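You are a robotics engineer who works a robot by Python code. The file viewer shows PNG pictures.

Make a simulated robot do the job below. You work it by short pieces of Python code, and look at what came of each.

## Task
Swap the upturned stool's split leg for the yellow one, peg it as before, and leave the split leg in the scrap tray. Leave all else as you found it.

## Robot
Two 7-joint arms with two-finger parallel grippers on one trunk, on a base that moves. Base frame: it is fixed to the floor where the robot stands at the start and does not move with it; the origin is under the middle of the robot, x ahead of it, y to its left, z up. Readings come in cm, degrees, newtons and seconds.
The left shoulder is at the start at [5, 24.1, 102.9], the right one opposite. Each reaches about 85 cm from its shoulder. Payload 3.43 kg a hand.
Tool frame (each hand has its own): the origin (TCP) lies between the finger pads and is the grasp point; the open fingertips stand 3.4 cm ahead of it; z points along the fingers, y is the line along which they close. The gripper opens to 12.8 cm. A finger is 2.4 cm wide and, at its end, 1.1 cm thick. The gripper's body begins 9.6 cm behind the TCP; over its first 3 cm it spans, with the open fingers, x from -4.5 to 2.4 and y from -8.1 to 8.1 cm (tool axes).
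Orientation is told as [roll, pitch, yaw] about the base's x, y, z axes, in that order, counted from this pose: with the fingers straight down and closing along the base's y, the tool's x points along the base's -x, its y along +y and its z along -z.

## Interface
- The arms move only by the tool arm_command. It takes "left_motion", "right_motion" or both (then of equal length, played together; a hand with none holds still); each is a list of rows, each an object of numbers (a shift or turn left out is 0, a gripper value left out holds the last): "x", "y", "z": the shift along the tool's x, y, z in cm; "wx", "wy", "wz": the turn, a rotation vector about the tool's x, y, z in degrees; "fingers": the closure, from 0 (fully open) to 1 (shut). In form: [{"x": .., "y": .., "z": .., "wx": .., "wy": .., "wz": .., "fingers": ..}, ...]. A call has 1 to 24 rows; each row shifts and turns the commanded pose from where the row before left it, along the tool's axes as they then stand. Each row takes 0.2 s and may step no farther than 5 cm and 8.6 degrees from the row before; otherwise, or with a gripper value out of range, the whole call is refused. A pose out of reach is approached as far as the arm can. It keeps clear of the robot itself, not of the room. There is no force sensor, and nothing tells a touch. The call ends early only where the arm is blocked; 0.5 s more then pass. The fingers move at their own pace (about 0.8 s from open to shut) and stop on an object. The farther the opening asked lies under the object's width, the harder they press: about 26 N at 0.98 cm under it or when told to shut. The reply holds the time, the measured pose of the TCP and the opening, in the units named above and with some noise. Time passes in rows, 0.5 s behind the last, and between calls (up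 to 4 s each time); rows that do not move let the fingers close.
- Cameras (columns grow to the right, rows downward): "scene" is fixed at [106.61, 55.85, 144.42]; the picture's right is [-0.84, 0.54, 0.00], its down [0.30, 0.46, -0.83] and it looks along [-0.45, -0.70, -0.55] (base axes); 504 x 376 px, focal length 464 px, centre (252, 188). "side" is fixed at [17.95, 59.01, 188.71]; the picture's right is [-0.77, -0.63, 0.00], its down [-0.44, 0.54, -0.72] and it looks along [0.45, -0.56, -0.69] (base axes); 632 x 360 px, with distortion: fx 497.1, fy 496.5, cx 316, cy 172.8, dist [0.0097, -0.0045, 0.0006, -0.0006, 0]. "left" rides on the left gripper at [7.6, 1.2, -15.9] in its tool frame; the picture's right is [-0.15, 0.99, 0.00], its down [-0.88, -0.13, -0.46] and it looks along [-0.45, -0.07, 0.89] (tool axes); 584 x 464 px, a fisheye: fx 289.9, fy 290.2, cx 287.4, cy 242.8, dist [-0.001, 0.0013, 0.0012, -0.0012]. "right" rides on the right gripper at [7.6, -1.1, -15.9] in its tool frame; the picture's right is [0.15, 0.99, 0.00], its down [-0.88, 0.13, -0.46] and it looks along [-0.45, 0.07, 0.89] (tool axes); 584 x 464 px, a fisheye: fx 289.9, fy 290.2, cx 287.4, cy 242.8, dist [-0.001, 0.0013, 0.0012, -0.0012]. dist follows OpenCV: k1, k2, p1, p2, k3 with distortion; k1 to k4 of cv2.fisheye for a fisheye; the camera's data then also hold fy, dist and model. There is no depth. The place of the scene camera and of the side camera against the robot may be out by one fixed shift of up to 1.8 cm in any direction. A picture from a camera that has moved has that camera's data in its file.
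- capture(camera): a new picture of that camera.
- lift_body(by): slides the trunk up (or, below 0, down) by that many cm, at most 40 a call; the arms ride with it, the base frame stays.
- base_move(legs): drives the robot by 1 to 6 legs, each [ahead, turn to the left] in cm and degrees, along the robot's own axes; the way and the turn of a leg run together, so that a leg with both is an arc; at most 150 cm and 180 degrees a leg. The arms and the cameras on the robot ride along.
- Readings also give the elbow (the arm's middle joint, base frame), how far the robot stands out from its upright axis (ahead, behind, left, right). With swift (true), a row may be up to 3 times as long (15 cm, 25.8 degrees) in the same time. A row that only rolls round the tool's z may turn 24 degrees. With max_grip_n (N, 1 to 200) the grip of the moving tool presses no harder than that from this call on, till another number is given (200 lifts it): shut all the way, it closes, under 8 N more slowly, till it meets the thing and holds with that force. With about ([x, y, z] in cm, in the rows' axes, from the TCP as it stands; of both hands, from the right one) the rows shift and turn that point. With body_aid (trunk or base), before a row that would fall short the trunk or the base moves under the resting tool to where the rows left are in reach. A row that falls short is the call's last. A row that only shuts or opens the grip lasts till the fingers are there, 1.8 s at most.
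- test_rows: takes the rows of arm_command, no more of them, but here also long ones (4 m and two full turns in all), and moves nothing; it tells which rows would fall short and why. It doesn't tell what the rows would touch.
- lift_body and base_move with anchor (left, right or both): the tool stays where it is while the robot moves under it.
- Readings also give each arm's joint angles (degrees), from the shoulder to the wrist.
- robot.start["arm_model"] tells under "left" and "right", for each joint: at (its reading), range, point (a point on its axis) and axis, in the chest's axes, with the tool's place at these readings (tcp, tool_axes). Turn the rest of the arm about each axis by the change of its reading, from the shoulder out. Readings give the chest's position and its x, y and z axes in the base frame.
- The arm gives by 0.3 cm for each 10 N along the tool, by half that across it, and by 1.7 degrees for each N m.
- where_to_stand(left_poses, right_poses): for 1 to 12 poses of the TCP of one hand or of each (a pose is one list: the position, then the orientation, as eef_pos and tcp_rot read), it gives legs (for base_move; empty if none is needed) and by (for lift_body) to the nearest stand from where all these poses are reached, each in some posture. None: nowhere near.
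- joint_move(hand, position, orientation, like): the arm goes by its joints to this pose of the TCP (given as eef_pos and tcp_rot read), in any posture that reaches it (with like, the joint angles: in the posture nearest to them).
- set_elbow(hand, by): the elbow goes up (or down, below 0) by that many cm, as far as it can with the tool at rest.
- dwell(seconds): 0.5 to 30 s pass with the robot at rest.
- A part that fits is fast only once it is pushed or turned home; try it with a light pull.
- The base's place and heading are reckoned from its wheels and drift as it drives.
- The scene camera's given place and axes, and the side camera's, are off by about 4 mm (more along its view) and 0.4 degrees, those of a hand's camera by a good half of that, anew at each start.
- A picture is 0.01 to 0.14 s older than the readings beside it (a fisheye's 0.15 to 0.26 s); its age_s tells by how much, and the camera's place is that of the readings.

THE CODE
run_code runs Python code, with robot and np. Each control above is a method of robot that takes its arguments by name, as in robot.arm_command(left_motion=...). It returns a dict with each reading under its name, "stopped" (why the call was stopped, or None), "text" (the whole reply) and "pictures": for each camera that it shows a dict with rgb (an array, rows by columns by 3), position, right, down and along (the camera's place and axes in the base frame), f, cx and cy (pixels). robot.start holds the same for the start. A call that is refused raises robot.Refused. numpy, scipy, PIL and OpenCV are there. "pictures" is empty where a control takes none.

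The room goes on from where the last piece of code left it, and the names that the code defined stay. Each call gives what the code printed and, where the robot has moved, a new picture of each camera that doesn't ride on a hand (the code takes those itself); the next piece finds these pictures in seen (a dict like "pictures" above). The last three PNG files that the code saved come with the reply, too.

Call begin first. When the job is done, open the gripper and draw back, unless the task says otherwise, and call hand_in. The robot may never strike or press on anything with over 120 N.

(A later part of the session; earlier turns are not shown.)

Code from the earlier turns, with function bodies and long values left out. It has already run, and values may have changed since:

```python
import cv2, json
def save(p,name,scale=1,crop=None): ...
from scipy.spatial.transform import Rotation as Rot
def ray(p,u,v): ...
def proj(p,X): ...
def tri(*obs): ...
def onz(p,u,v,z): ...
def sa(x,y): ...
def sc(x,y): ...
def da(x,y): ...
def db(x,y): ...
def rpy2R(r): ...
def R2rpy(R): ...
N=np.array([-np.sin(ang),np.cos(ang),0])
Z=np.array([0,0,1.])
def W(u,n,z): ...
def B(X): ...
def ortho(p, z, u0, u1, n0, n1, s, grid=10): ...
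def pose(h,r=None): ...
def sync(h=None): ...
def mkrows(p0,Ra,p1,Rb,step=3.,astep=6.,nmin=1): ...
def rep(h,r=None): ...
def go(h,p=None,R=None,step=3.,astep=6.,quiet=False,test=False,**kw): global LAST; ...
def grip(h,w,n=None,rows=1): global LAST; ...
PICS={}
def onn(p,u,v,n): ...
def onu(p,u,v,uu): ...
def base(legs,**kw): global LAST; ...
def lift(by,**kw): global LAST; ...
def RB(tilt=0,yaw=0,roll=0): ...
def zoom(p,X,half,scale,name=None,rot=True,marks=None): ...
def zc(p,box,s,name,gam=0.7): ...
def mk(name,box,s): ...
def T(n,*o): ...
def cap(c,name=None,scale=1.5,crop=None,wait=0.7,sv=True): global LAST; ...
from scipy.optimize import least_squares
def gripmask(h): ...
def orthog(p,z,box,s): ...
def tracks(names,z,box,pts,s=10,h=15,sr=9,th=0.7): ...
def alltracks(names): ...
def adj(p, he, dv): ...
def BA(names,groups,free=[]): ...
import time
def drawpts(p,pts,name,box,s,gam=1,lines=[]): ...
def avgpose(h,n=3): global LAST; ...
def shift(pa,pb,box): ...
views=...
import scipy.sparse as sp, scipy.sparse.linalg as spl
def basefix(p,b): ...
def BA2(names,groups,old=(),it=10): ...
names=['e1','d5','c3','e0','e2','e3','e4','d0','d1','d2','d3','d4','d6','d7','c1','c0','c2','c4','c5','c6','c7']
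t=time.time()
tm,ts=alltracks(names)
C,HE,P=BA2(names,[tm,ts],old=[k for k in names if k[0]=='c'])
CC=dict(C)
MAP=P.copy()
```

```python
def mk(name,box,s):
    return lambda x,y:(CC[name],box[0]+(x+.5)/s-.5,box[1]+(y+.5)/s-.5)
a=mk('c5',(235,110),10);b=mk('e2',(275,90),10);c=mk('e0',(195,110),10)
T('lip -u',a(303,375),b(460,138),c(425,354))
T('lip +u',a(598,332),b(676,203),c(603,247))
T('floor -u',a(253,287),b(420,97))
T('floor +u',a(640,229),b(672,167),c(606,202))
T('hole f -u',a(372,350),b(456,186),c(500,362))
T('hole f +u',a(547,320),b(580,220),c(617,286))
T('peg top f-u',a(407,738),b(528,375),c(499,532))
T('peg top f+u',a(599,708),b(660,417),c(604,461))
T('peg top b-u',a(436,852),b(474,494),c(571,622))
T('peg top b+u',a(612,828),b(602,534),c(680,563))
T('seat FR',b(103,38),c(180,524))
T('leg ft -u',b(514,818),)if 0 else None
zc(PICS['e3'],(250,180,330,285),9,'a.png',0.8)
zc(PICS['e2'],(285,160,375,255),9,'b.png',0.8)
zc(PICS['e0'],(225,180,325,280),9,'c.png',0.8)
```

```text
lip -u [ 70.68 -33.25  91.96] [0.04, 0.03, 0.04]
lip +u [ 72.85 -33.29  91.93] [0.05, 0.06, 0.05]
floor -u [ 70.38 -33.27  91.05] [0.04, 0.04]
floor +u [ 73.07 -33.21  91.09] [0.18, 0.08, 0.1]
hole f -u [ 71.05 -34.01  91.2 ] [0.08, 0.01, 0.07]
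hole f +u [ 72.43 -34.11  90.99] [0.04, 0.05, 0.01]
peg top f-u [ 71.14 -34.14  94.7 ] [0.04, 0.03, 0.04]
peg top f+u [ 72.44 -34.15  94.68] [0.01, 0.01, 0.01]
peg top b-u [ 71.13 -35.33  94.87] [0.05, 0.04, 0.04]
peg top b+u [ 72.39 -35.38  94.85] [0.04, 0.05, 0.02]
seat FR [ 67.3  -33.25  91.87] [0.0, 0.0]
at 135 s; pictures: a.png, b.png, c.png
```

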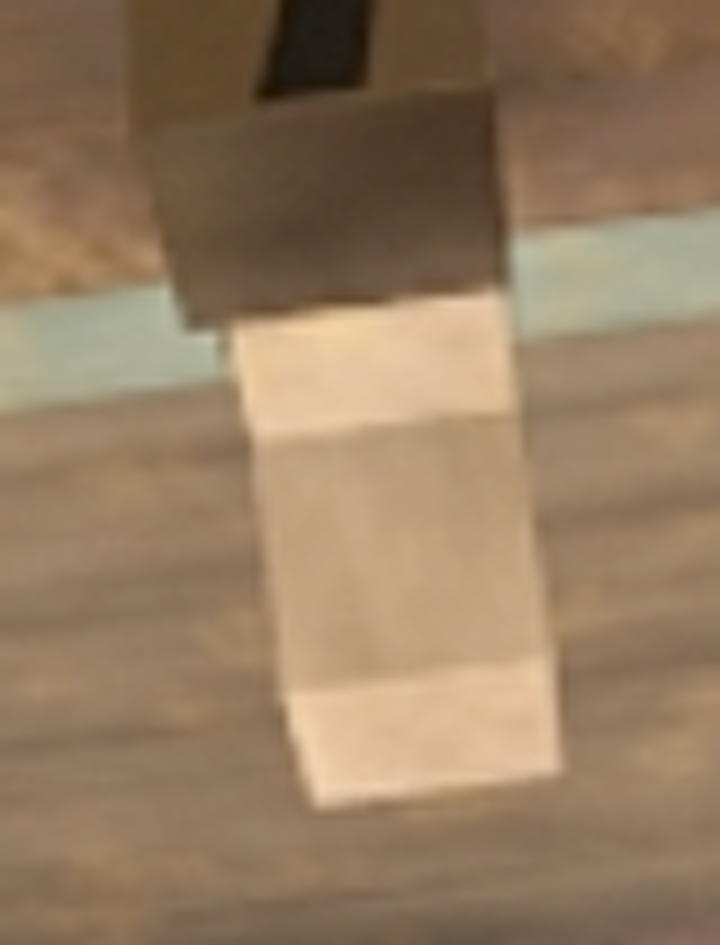

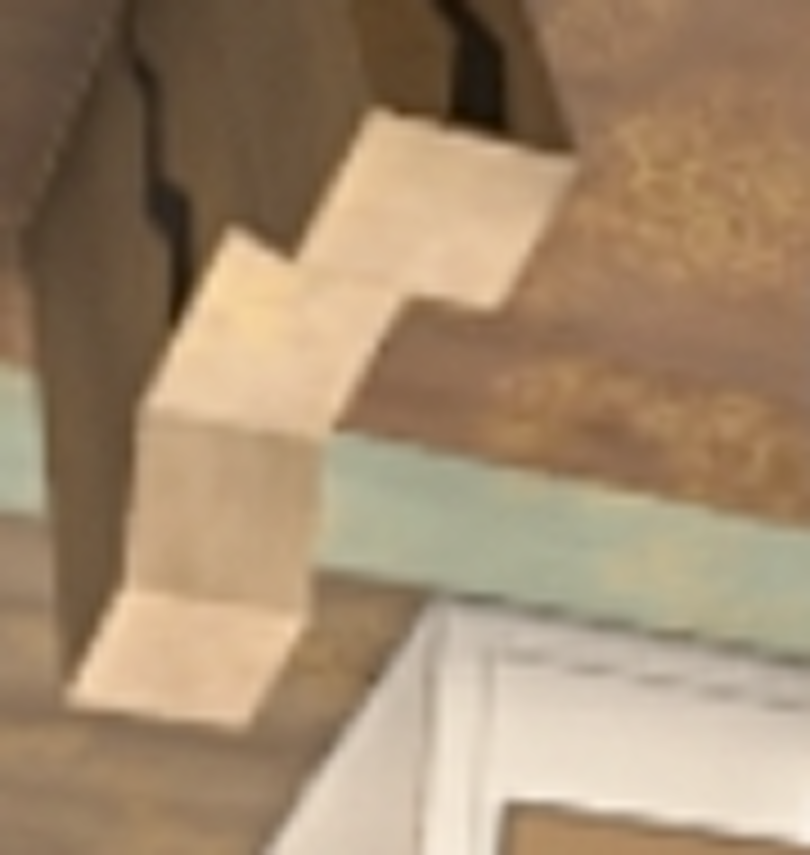

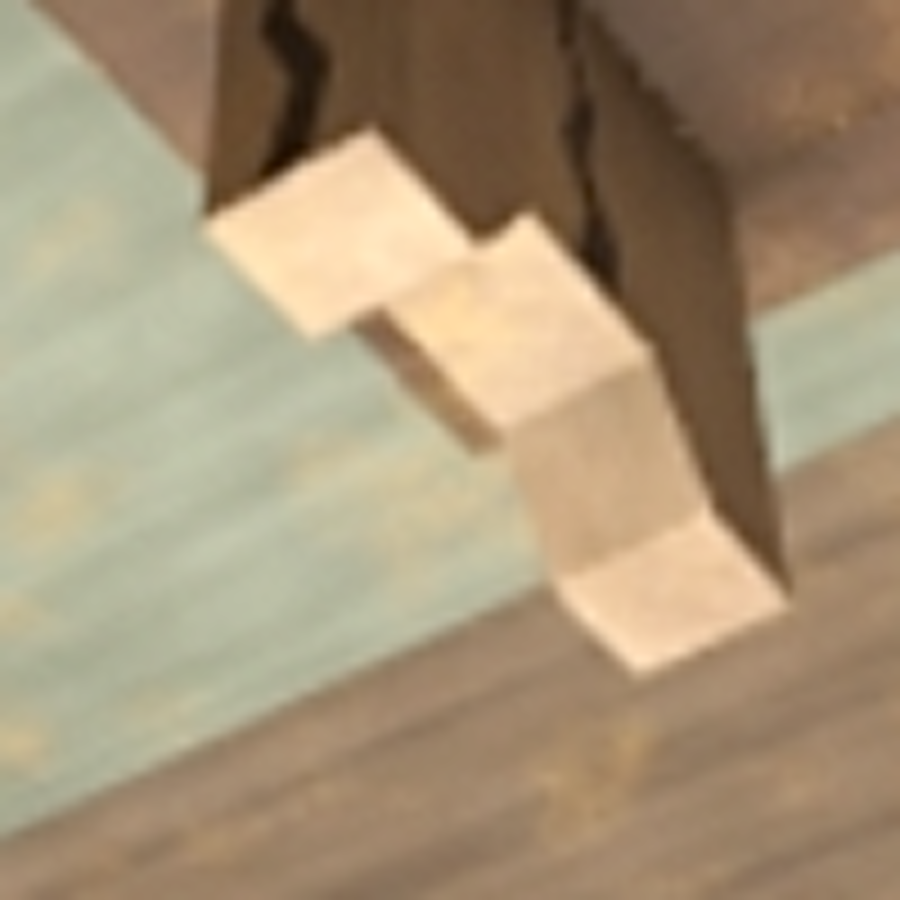

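```python
a=mk('e3',(250,180),9);b=mk('e2',(285,160),9);c=mk('e0',(225,180),9)
L=[T('ft -u',a(132,136),b(373,106),c(203,223)),T('ft +u',a(492,85),b(580,157),c(372,125)),T('bt -u',a(314,809),b(65,703),c(638,679)),T('bt +u',a(562,772),b(246,727),c(793,603))]
T('fh -u',a(186,333),b(296,262),c(311,342));T('notch b -u',a(255,443),b(143,405),c(505,432))
L=np.array(L);print(L.mean(0),np.degrees(np.arctan2(L[2:,0].mean()-L[:2,0].mean(),8)))
def orth2(p,z,box,s,name=None,gam=0.6,grid=1):
    q=dict(p); q['rgb']=((p['rgb']/255.)**gam*255).astype(np.uint8)
    im=ortho(q,z,*box,s,grid)
    if name: save(im,name)
    return im
orth2(CC['e1'],91.95,(65,97,-48,-31),40,'a.png')
orth2(CC['d5'],91.95,(65,97,-48,-31),40,'b.png')
orth2(CC['d7'],97.8,(59,68,-32,-20),60,'c.png',gam=1);
```

```text
ft -u [ 70.77 -35.51  99.35] [0.02, 0.03, 0.01]
ft +u [ 72.75 -35.53  99.34] [0.03, 0.03, 0.01]
bt -u [ 70.68 -43.51  99.43] [0.01, 0.0, 0.02]
bt +u [ 72.7  -43.5   99.38] [0.01, 0.01, 0.01]
fh -u [ 70.76 -37.27  99.41] [0.01, 0.02, 0.03]
notch b -u [ 70.75 -40.79  97.73] [0.01, 0.02, 0.02]
[ 71.725  -39.5125  99.375 ] -0.5013252767617927
at 135 s; pictures: a.png, b.png, c.png
```

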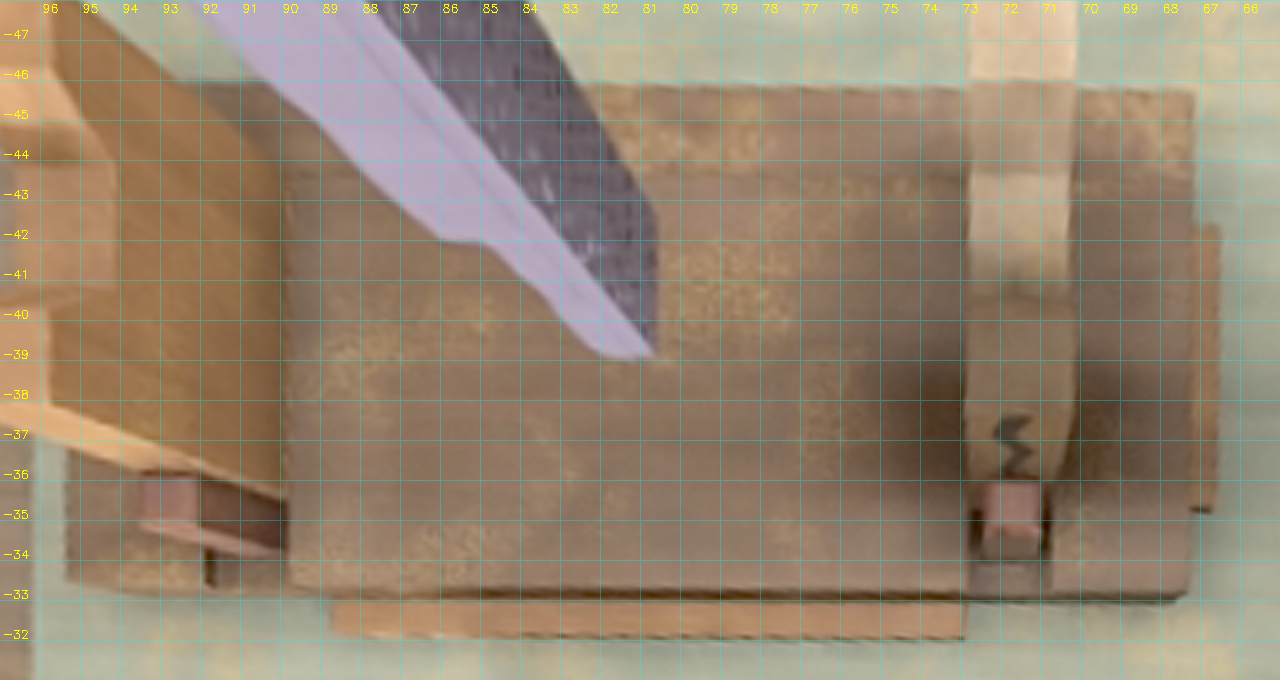

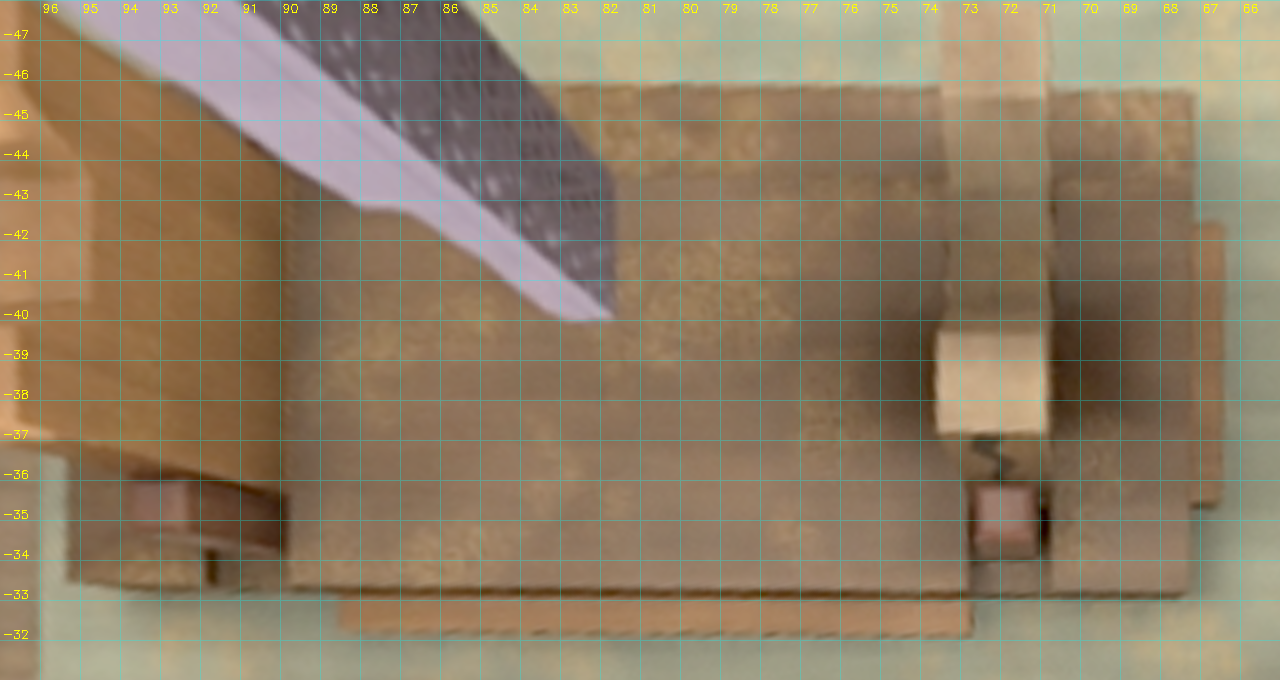

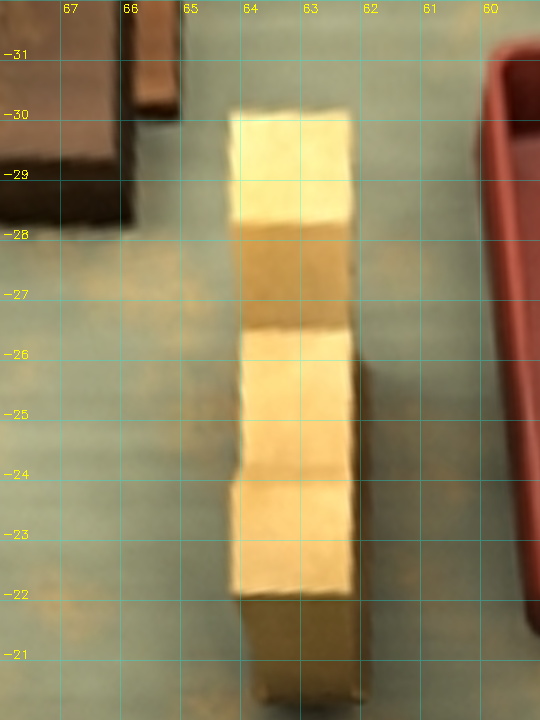

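```python
RP=RB(10,-0.5)
go('left',W(71.78,-32.5,101),RP)
grip('left',3.2,rows=4)
p=cap('left','f0',sv=False)
zc(p,(240,130,340,290),7,'a.png',0.6)
zc(PICS['e4'],(160,195,240,275),9,'b.png',0.8)
zc(PICS['e4'],(350,170,430,250),9,'c.png',0.8);
```

```text
left B [ 71.63 -32.51 101.17] err [-0.15 -0.01  0.17] rot err [0. 0. 0.] w 12.82 J [124.4, 16.7, -95.6, 86.2, -65.3, 90.3, -129.5] elb [ 94.  -9. 120.] stop None
left B [ 71.63 -32.51 101.15] err [-0.15 -0.01  0.15] rot err [ 0.1 -0.  -0. ] w 3.22 J [124.3, 16.6, -95.6, 86.1, -65.3, 90.4, -129.5] elb [ 94.  -9. 120.] stop None
at 138 s; pictures: scene, side, a.png, b.png, c.png
```

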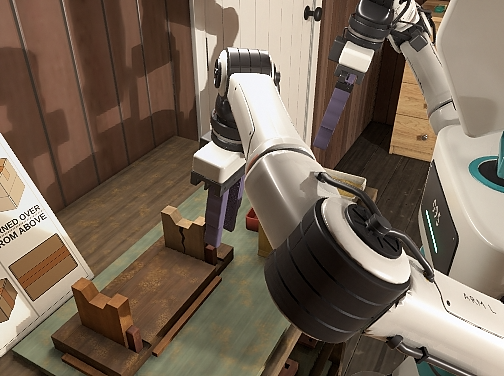

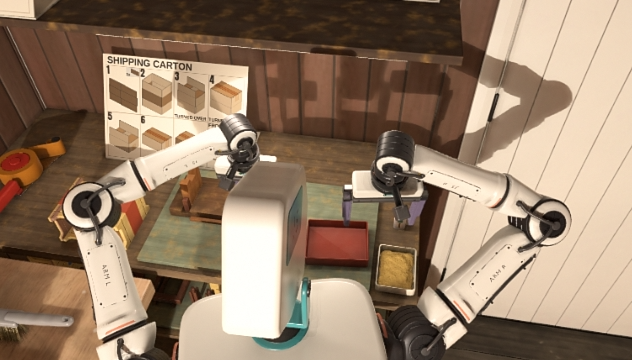

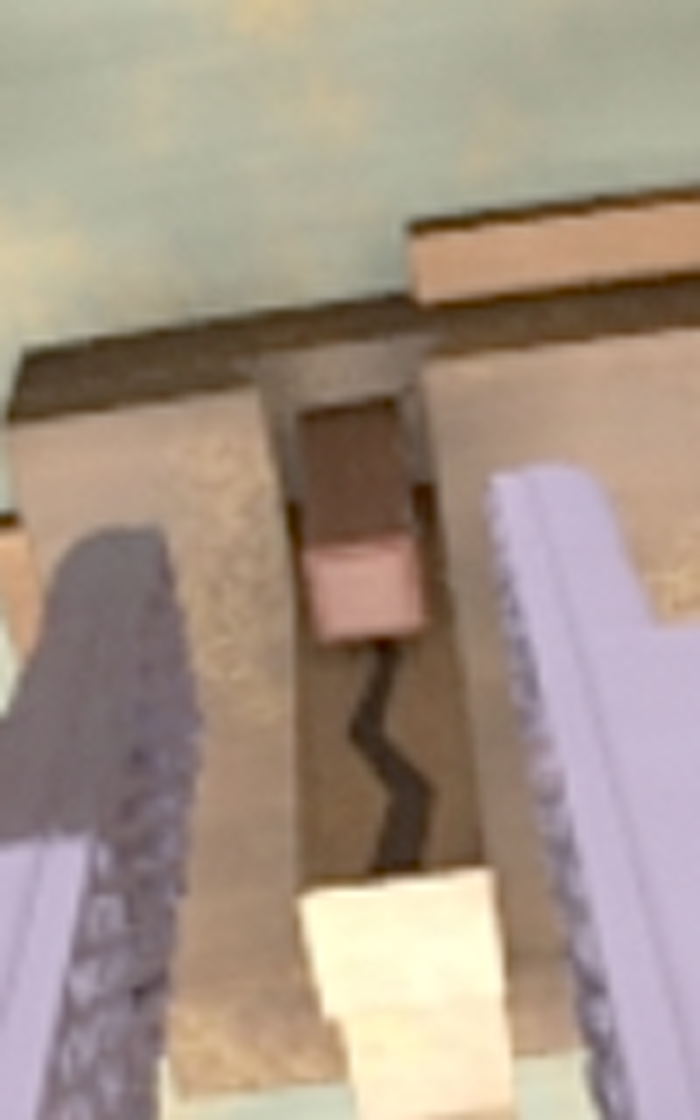

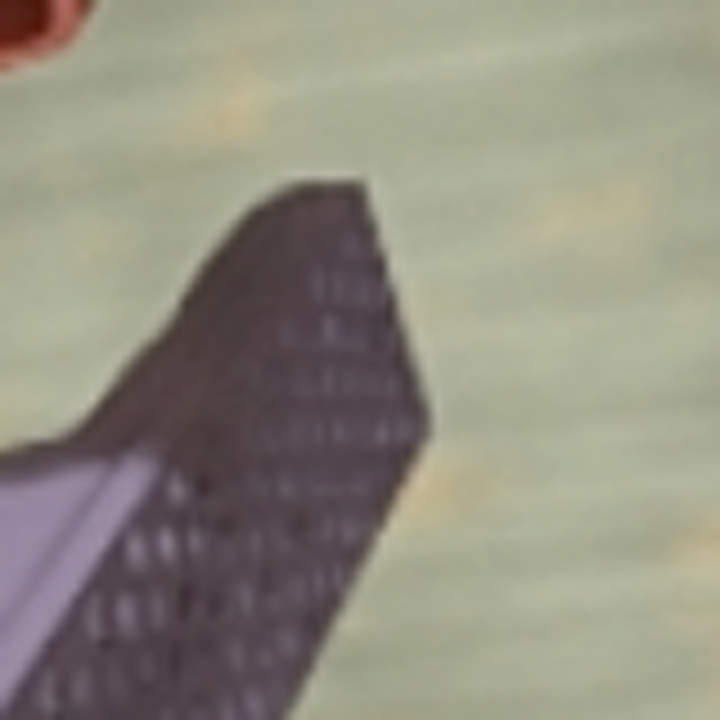

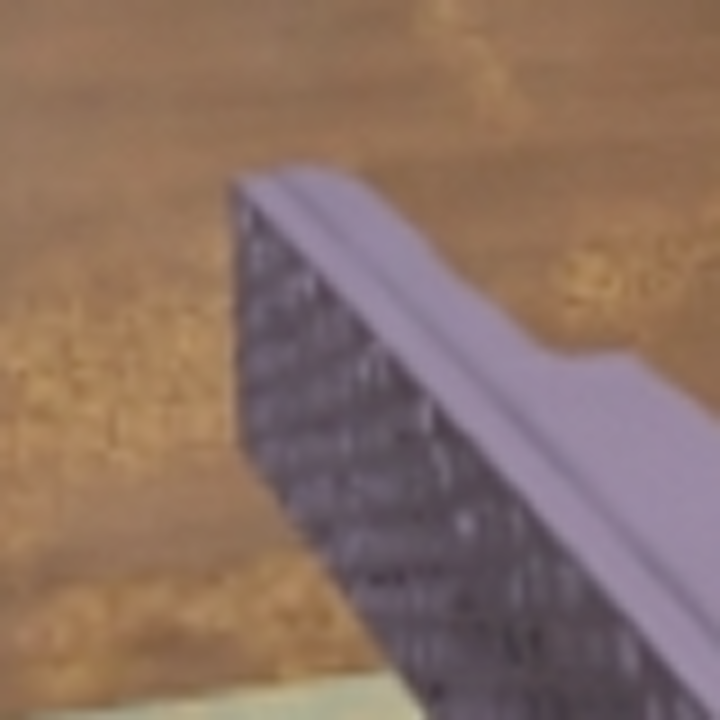

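```python
CT={}
for h in('left','right'):
    ps=[];rs=[]
    for k in names:
        p=PICS[k]
        if p['hand']!=h: continue
        pt,Rt=p['tcp']; q=adj(p,HE[h],np.zeros(6)); Rc=np.stack([q['right'],q['down'],q['along']],1)
        ps.append(Rt.T@(q['position']-pt)); rs.append(Rt.T@Rc)
    CT[h]=(np.mean(ps,0),Rot.from_matrix(rs).mean().as_matrix()); print(h,CT[h][0].round(2),np.std(ps,0).round(2))
def toolcam(p):
    q=dict(p); q['position']=CT[p['hand']][0]; q['right'],q['down'],q['along']=CT[p['hand']][1].T; return q
tc=toolcam(PICS['e4'])
def px(box,s,x,y): return np.array([box[0]+(x+.5)/s-.5,box[1]+(y+.5)/s-.5])
near=[(-6.41,px((160,195),9,364,178)),(6.41,px((350,170),9,229,177)),(-1.61,px((240,130),7,163,530)),(1.61,px((240,130),7,489,476))]
far=[(-6.41,px((160,195),9,433,428)),(6.41,px((350,170),9,240,455)),(-1.61,px((240,130),7,204,722))]
for S in(near,far):
    s=least_squares(lambda v:np.concatenate([proj(tc,[v[0],y+v[1],v[2]])[0]-uv for y,uv in S]),[0,0,3.4]); print(s.x.round(2),s.fun.round(2))
MT=[t for t in tm]; 
def locate(p,refs=('e1','d5','c3'),quiet=False,seat=False):
    """refine the camera pose of p against the mat texture (planar), starting from the calibrated reading"""
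    q=adj(p,HE[p['hand']],np.zeros(6)); box=(40,100,-55,-15); s=10;h=15;sr=7; z=89.42
    g,m=orthog(q,z,box,s); Xs=[];uvs=[]
    if not hasattr(locate,'R'): locate.R={k:orthog(CC[k],z,box,s) for k in('e1','d5','c3','c6','d6')}
    for X,t in zip(MAP[:len(MT)],MT):
        u,n,_=B(X); x=int(round((box[1]-u)*s)); y=int(round((n-box[2])*s))
        win=g[y-h-sr:y+h+sr+1,x-h-sr:x+h+sr+1]
        if win.shape[:2]!=(2*(h+sr)+1,)*2 or m[y-h-3:y+h+4,x-h-3:x+h+4].min()==0: continue
        best=None
        for k,(gr,mr) in locate.R.items():
            if k not in dict(t[1]): continue
            r=cv2.matchTemplate(win,gr[y-h:y+h+1,x-h:x+h+1],cv2.TM_CCOEFF_NORMED); j,i=np.unravel_index(r.argmax(),r.shape)
            if r[j,i]<0.7 or not(0<i<2*sr and 0<j<2*sr): continue
            cx=r[j,i-1]-2*r[j,i]+r[j,i+1]; cy=r[j-1,i]-2*r[j,i]+r[j+1,i]
            if min(-cx,-cy)<0.012: continue
            if best is None or r[j,i]>best[0]: best=(r[j,i],i-sr+0.5*(r[j,i-1]-r[j,i+1])/cx,j-sr+0.5*(r[j-1,i]-r[j+1,i])/cy)
        if best: Xs.append(W(box[1]-x/s,box[2]+y/s,z)); uvs.append(proj(q,W(box[1]-(x+best[1])/s,box[2]+(y+best[2])/s,z))[0])
    Xs=np.array(Xs);uvs=np.array(uvs)
    if len(Xs)<4: print('few matches',len(Xs)); return q
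    sol=least_squares(lambda d:np.r_[((proj(adj(q,np.zeros(6),d),Xs)-uvs)/0.3).ravel(),d/[.1,.1,.1,.2,.2,.2]],np.zeros(6),loss='soft_l1')
    q=adj(q,np.zeros(6),sol.x); Rc=np.stack([q['right'],q['down'],q['along']],1); h_=p['hand']
    Rt=Rc@CT[h_][1].T; pt=q['position']-Rt@CT[h_][0]; q['vtcp']=(pt,Rt)
    if not quiet: print('n',len(Xs),'med',np.median(np.abs(sol.fun[:-6])*.3).round(2),'visTCP',B(pt),'vs read',B(pt-p['tcp'][0]),'vs cmd',B(pt-p['cmd'][0]),'rot vs cmd',B(Rot.from_matrix(Rt@p['cmd'][1].T).as_rotvec(degrees=True)))
    return q
for k in('f0','e4','e3','d4','d5'): locate(PICS[k])
```

```text
left [  7.85   0.94 -16.07] [0.09 0.08 0.07]
right [  7.59  -1.05 -15.73] [0.09 0.08 0.07]
[ 1.28 -0.06  3.19] [-0.21  0.19  0.2   0.5   0.59 -0.98 -0.6   0.3 ]
[-1.02 -0.07  3.17] [-0.09  0.06 -0.17 -0.85  0.25  0.79]
n 60 med 0.06 visTCP [ 71.71 -32.55 101.11] vs read [ 0.08 -0.03 -0.04] vs cmd [-0.07 -0.05  0.11] rot vs cmd [-0.04 -0.08 -0.01]
n 70 med 0.09 visTCP [ 71.45 -34.03 103.03] vs read [-0.07 -0.01 -0.05] vs cmd [-0.05 -0.03  0.03] rot vs cmd [-0.19 -0.17 -0.02]
n 36 med 0.14 visTCP [ 71.58 -39.91  99.15] vs read [-0.    0.    0.11] vs cmd [0.08 0.09 0.15] rot vs cmd [-0.06 -0.02  0.05]
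n 38 med 0.08 visTCP [ 71.57 -40.08  98.89] vs read [ 0.05  0.11 -0.02] vs cmd [ 0.07 -0.08 -0.11] rot vs cmd [-0.17  0.13 -0.14]
n 75 med 0.03 visTCP [ 71.44 -38.21 104.88] vs read [-0.   -0.01 -0.02] vs cmd [-0.06 -0.21 -0.12] rot vs cmd [-0.15 -0.05  0.22]
at 138 s; pictures: none, as the robot has not moved
```

```python
PG=W(71.8,-33.64,95.75)
go('left',PG+2.5*Z+0.3*N,RP,step=1.5)
go('left',PG,RP,step=0.6)
p=cap('left','f1',sv=False); q=locate(p); avgpose('left')
zc(p,(230,140,350,300),6,'a.png',0.6)
save(cap('scene'),'b.png',6,(150,190,260,290))
```

```text
left B [ 71.67 -33.34  98.32] err [-0.13  0.    0.07] rot err [ 0.1 -0.2  0. ] w 3.22 J [122.2, 16.5, -98.0, 87.6, -67.0, 86.8, -129.1] elb [ 94.  -9. 119.] stop None
left B [ 71.7  -33.47  95.85] err [-0.1   0.17  0.1 ] rot err [-0.  -0.  -0.1] w 3.22 J [120.1, 16.9, -99.2, 89.7, -69.2, 84.4, -128.0] elb [ 95. -10. 118.] stop None
n 54 med 0.12 visTCP [ 71.84 -33.62  95.82] vs read [ 0.12 -0.14 -0.06] vs cmd [0.04 0.02 0.07] rot vs cmd [ 0.05 -0.03  0.  ]
left avg [ 71.72 -33.48  95.88] err [-0.08  0.16  0.13] rot [0. 0. 0.] w 3.22
at 143 s; pictures: scene, side, a.png, b.png
```

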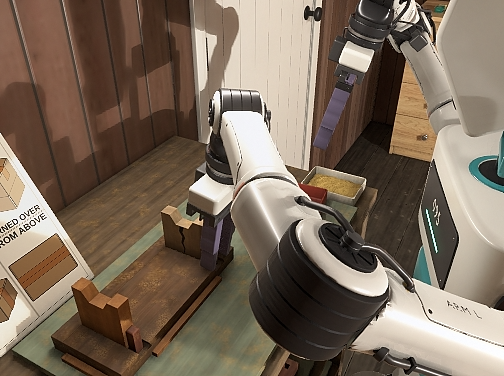

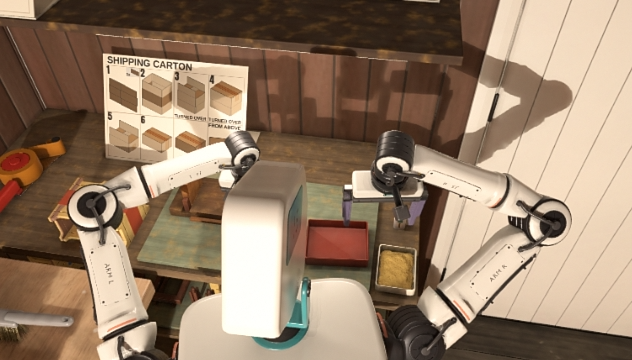

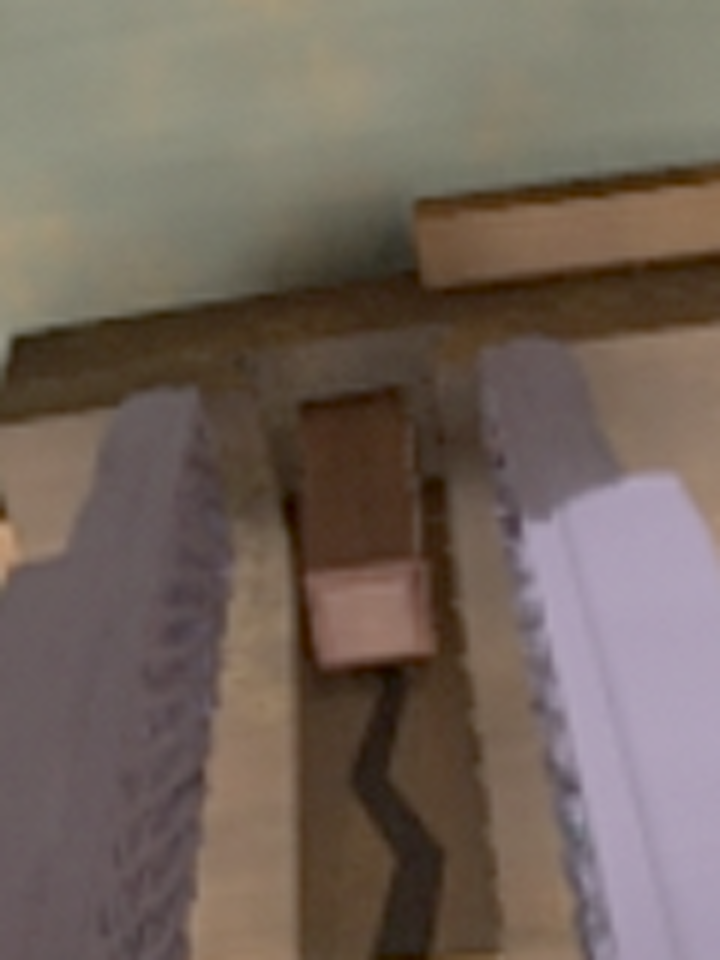

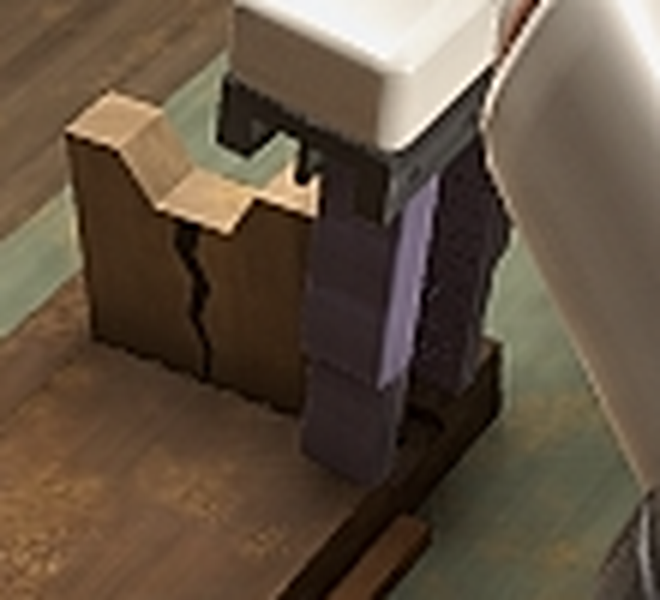

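```python
grip('left',0,n=7,rows=8)
avgpose('left',2)
grip('left',0,n=200,rows=3)
p=cap('left','f2',sv=False); q=locate(p); PEGREAD=avgpose('left'); CC['f2']=q
zc(p,(230,140,350,300),6,'a.png',0.6);
```

```text
left B [ 71.72 -33.48  95.88] err [-0.08  0.16  0.13] rot err [ 0.1 -0.2  0. ] w 1.25 J [120.1, 16.9, -99.2, 89.6, -69.2, 84.4, -128.0] elb [ 95. -10. 118.] stop None
left avg [ 71.72 -33.48  95.88] err [-0.08  0.16  0.13] rot [ 0.1  -0.2   0.03] w 1.25
left B [ 71.72 -33.48  95.88] err [-0.08  0.16  0.13] rot err [ 0.1 -0.2  0. ] w 1.22 J [120.1, 16.9, -99.2, 89.6, -69.2, 84.4, -128.0] elb [ 95. -10. 118.] stop None
n 54 med 0.1 visTCP [ 71.84 -33.62  95.84] vs read [ 0.12 -0.14 -0.04] vs cmd [0.04 0.02 0.09] rot vs cmd [-0.02 -0.07  0.02]
left avg [ 71.72 -33.48  95.88] err [-0.08  0.16  0.13] rot [ 0.1  -0.2   0.03] w 1.22
at 150 s; pictures: scene, side, a.png
```

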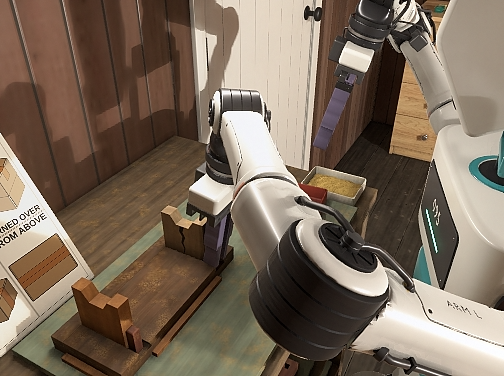

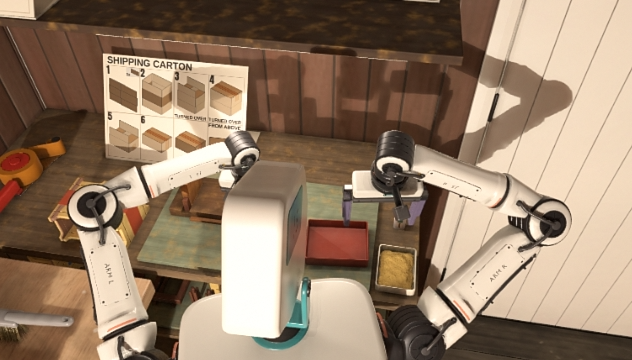

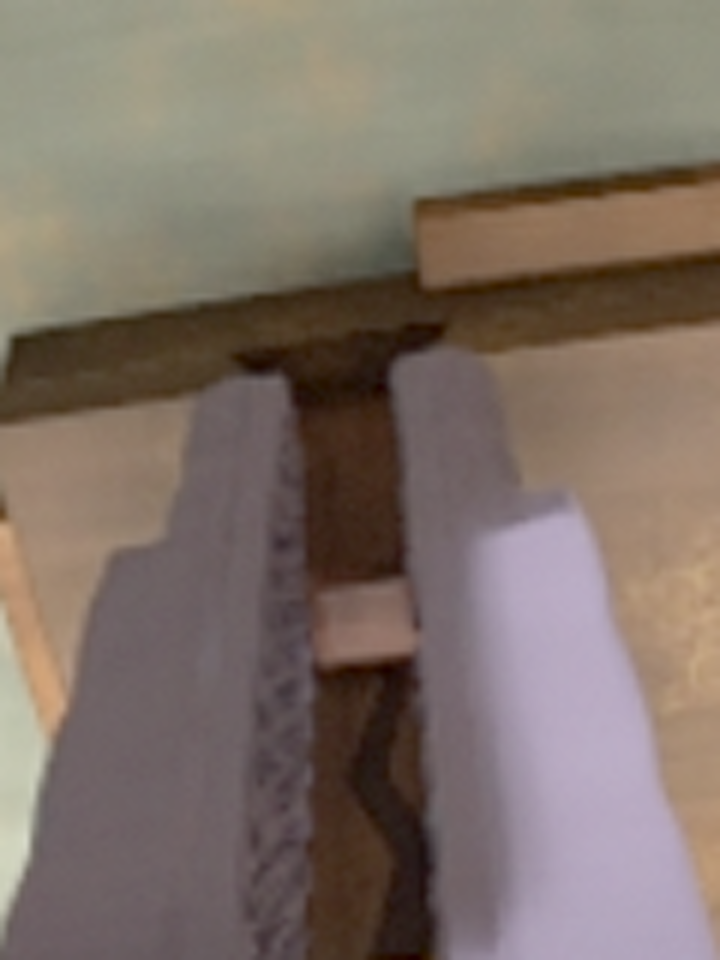

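```python
ims=[]
for dz in (0.4,1.0,2.0):
    go('left',PG+dz*Z,step=0.2,quiet=True); p=cap('left','f3',sv=False); rep('left'); q=locate(p)
    ims.append(zc(p,(250,150,330,270),5,None,0.55))
    if dz-(q['vtcp'][0][2]-95.84)>0.45: print('resists'); break
save(np.hstack(ims),'a.png')
```

```text
left B [ 71.77 -33.67  96.03] err [-0.03 -0.03 -0.12] rot err [ 0.1 -0.   0.1] w 1.22 J [120.2, 16.9, -99.0, 89.2, -68.9, 84.8, -128.3] elb [ 95. -10. 118.] stop None
n 54 med 0.09 visTCP [ 71.86 -33.65  96.05] vs read [0.08 0.02 0.02] vs cmd [ 0.06 -0.01 -0.1 ] rot vs cmd [ 0.27 -0.02  0.01]
left B [ 71.7  -33.51  96.84] err [-0.1   0.13  0.09] rot err [ 0.1 -0.3  0. ] w 1.22 J [120.8, 16.6, -98.5, 88.6, -68.5, 85.7, -128.4] elb [ 94. -10. 118.] stop None
n 58 med 0.1 visTCP [ 71.81 -33.61  96.79] vs read [ 0.11 -0.09 -0.05] vs cmd [0.01 0.03 0.04] rot vs cmd [ 0.05 -0.26  0.07]
left B [ 71.76 -33.48  97.8 ] err [-0.04  0.16  0.05] rot err [ 0.2  0.1 -0.1] w 1.22 J [121.4, 16.4, -97.7, 87.5, -67.7, 86.9, -129.0] elb [ 94. -10. 118.] stop None
n 58 med 0.09 visTCP [ 71.73 -33.57  97.81] vs read [-0.02 -0.09  0.01] vs cmd [-0.07  0.07  0.06] rot vs cmd [ 0.24 -0.08 -0.  ]
at 156 s; pictures: scene, side, a.png
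```

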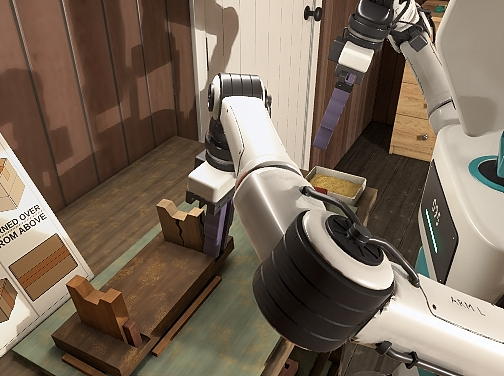

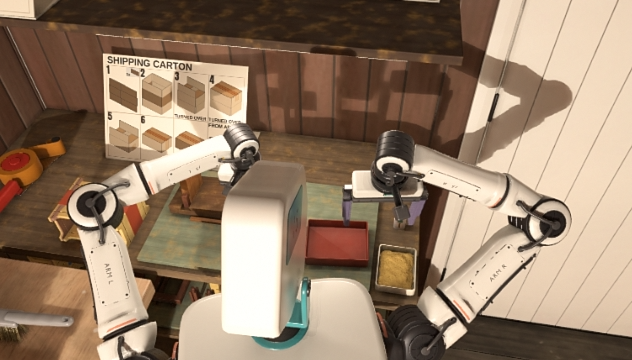

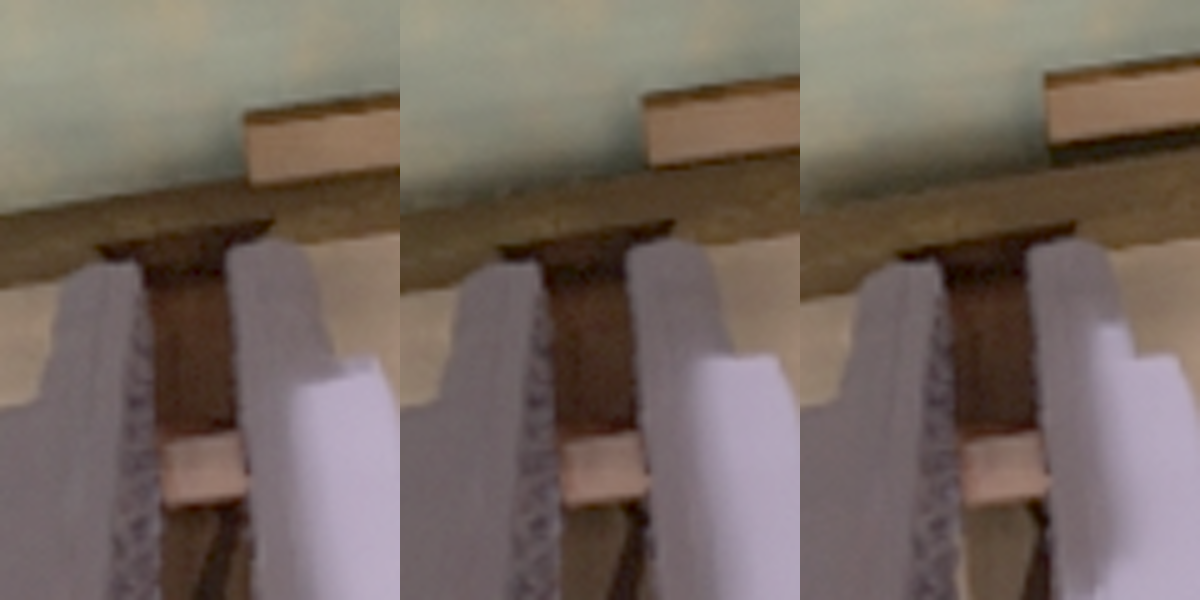

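```python
save(cap('scene'),'b.png',5,(40,180,260,376))
ims=[]
for dz in (1.0,0.4,0.0):
    go('left',PG+dz*Z,step=0.15,quiet=True); p=cap('left','f3',sv=False); rep('left'); q=locate(p)
    ims.append(zc(p,(250,150,330,270),5,None,0.55))
ims.append(zc(PICS['f2'],(250,150,330,270),5,None,0.55))
save(np.hstack(ims),'a.png')
save(cap('scene'),'c.png',5,(40,180,260,376))
```

```text
left B [ 71.73 -33.68  96.9 ] err [-0.07 -0.04  0.15] rot err [ 0.1 -0.  -0.1] w 1.22 J [120.6, 16.7, -98.1, 88.4, -68.6, 85.9, -128.6] elb [ 94. -10. 118.] stop None
n 57 med 0.1 visTCP [ 71.76 -33.65  96.86] vs read [ 0.03  0.03 -0.04] vs cmd [-0.04 -0.01  0.11] rot vs cmd [ 0.2   0.03 -0.05]
left B [ 71.71 -33.56  96.59] err [-0.09  0.08  0.44] rot err [-0.2 -0.1  0. ] w 1.22 J [120.4, 16.8, -98.3, 89.1, -69.1, 85.4, -128.0] elb [ 94. -10. 118.] stop None
n 57 med 0.11 visTCP [ 71.73 -33.6   96.57] vs read [ 0.02 -0.04 -0.02] vs cmd [-0.07  0.04  0.42] rot vs cmd [-0.22 -0.09  0.04]
left B [ 71.71 -33.53  96.58] err [-0.09  0.11  0.83] rot err [-0.4 -0.1  0. ] w 1.22 J [120.3, 16.9, -98.2, 89.4, -69.4, 85.2, -127.8] elb [ 94. -10. 118.] stop None
n 57 med 0.1 visTCP [ 71.73 -33.57  96.56] vs read [ 0.02 -0.04 -0.02] vs cmd [-0.07  0.07  0.81] rot vs cmd [-0.48 -0.12  0.07]
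at 163 s; pictures: scene, side, b.png, a.png, c.png
```

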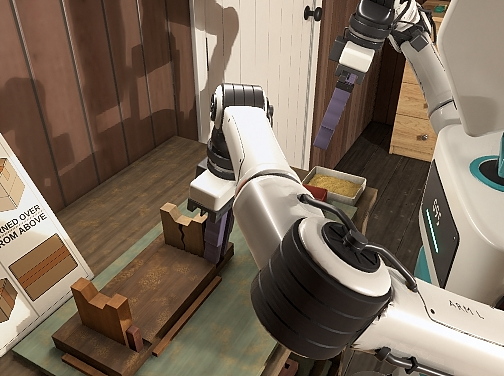

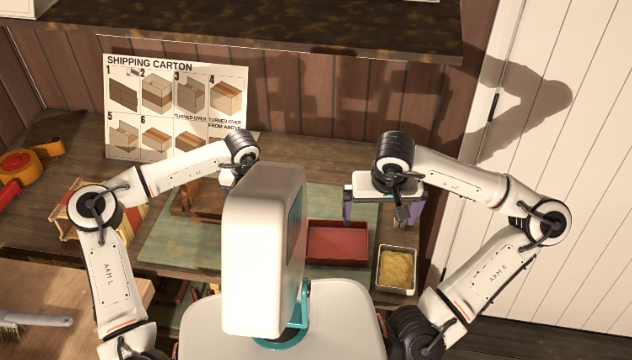

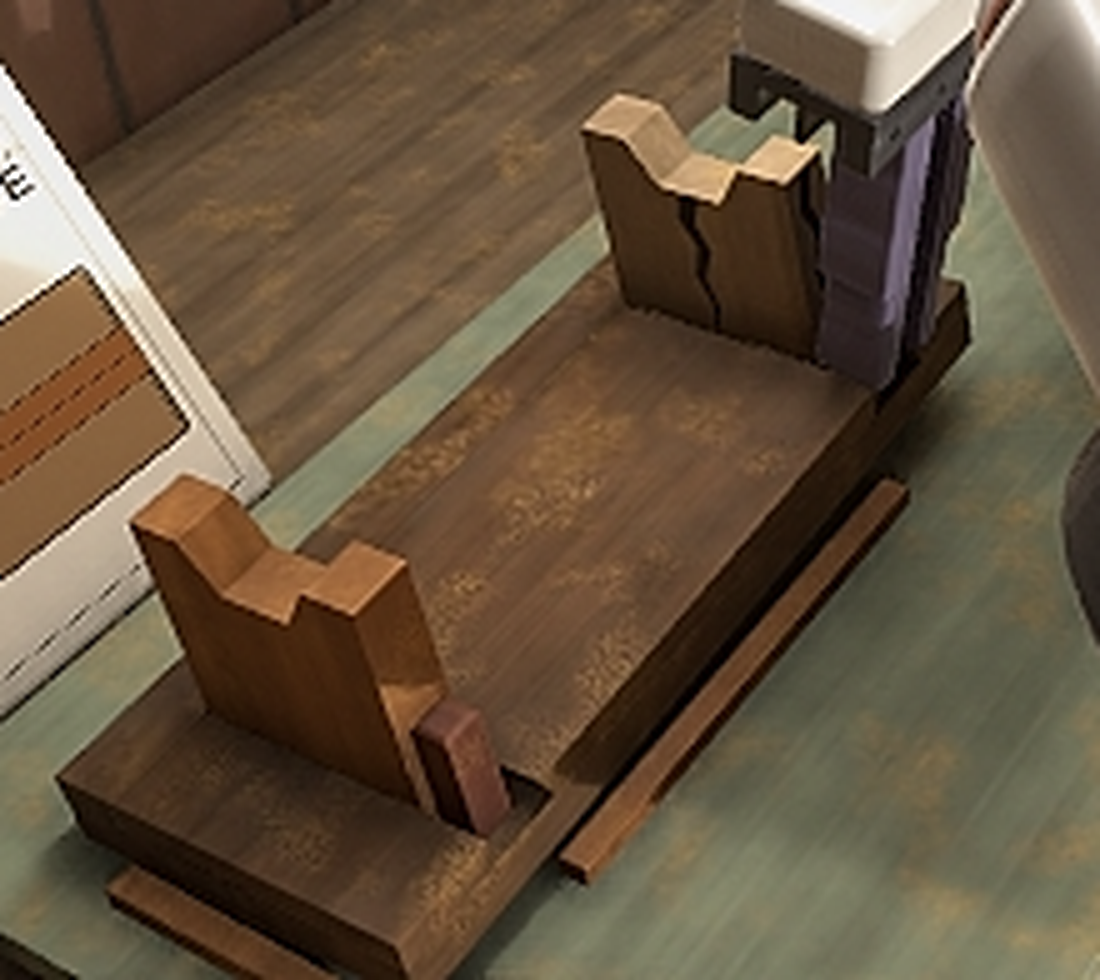

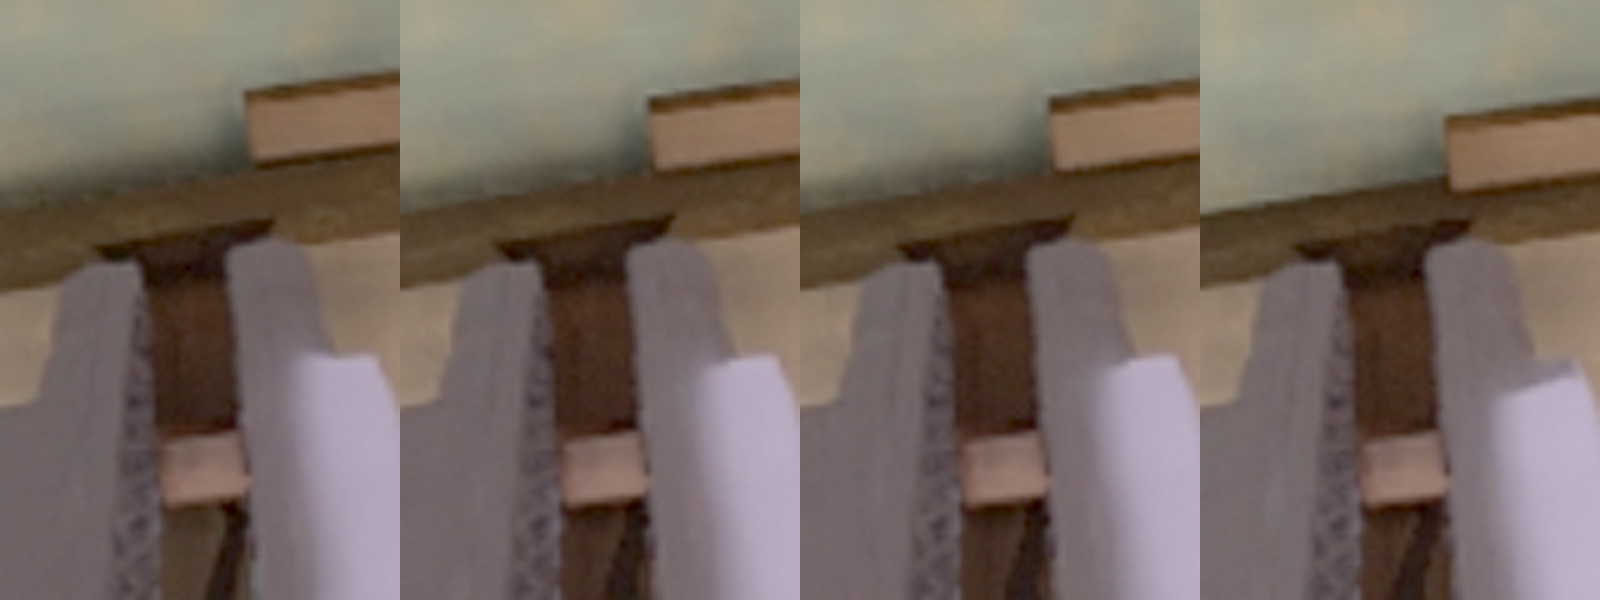

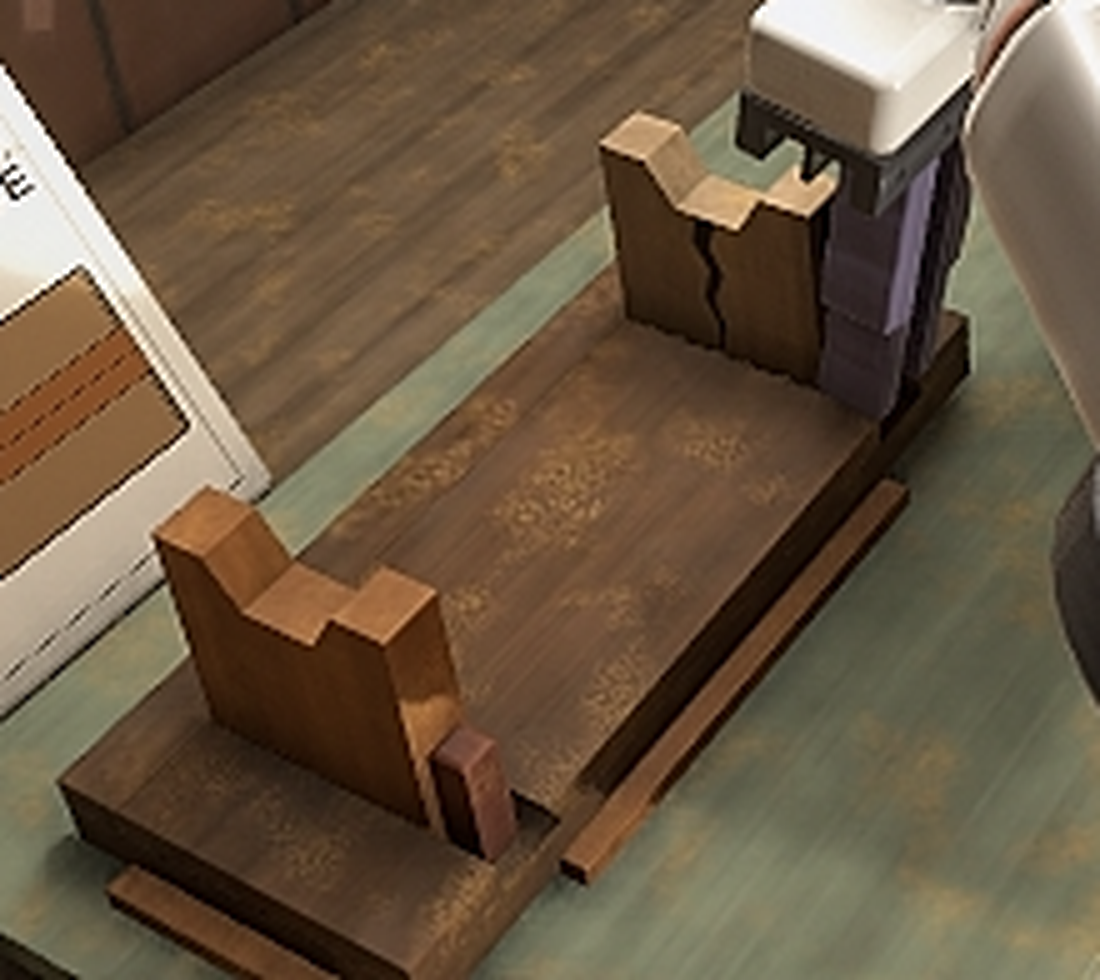

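```python
go('left',PG+0.8*Z,step=0.2)
p=cap('left','f4',2); q=locate(p); CC['f4']=q
go('right',W(52,-38,104),RB(40,55),step=2,astep=5)
p=cap('right','g0',2); CC['g0']=locate(p)
A=orth2(CC['f2'],91.95,(65,97,-48,-31),36); Bq=orth2(CC['f4'],92.5,(65,97,-48,-31),36)
save(np.vstack([A,Bq]),'a.png')
```

```text
left B [ 71.74 -33.56  96.64] err [-0.06  0.08  0.09] rot err [ 0.2 -0.  -0.1] w 1.22 J [120.3, 16.7, -98.1, 88.7, -68.9, 85.8, -128.3] elb [ 94. -10. 118.] stop None
n 57 med 0.13 visTCP [ 71.75 -33.61  96.62] vs read [-0.06 -0.04  0.01] vs cmd [-0.05  0.03  0.07] rot vs cmd [ 0.25 -0.07 -0.  ]
right B [ 52.08 -38.22 103.89] err [ 0.08 -0.22 -0.11] rot err [0.  0.5 0.1] w 12.79 J [122.5, 63.2, -87.5, 120.0, -77.2, 72.8, -155.1] elb [ 12. -23. 111.] stop None
n 56 med 0.11 visTCP [ 52.03 -38.13 103.87] vs read [ 0.06 -0.03  0.07] vs cmd [ 0.03 -0.13 -0.13] rot vs cmd [-0.15  0.11  0.03]
at 169 s; pictures: scene, side, f4.png, g0.png, a.png
```

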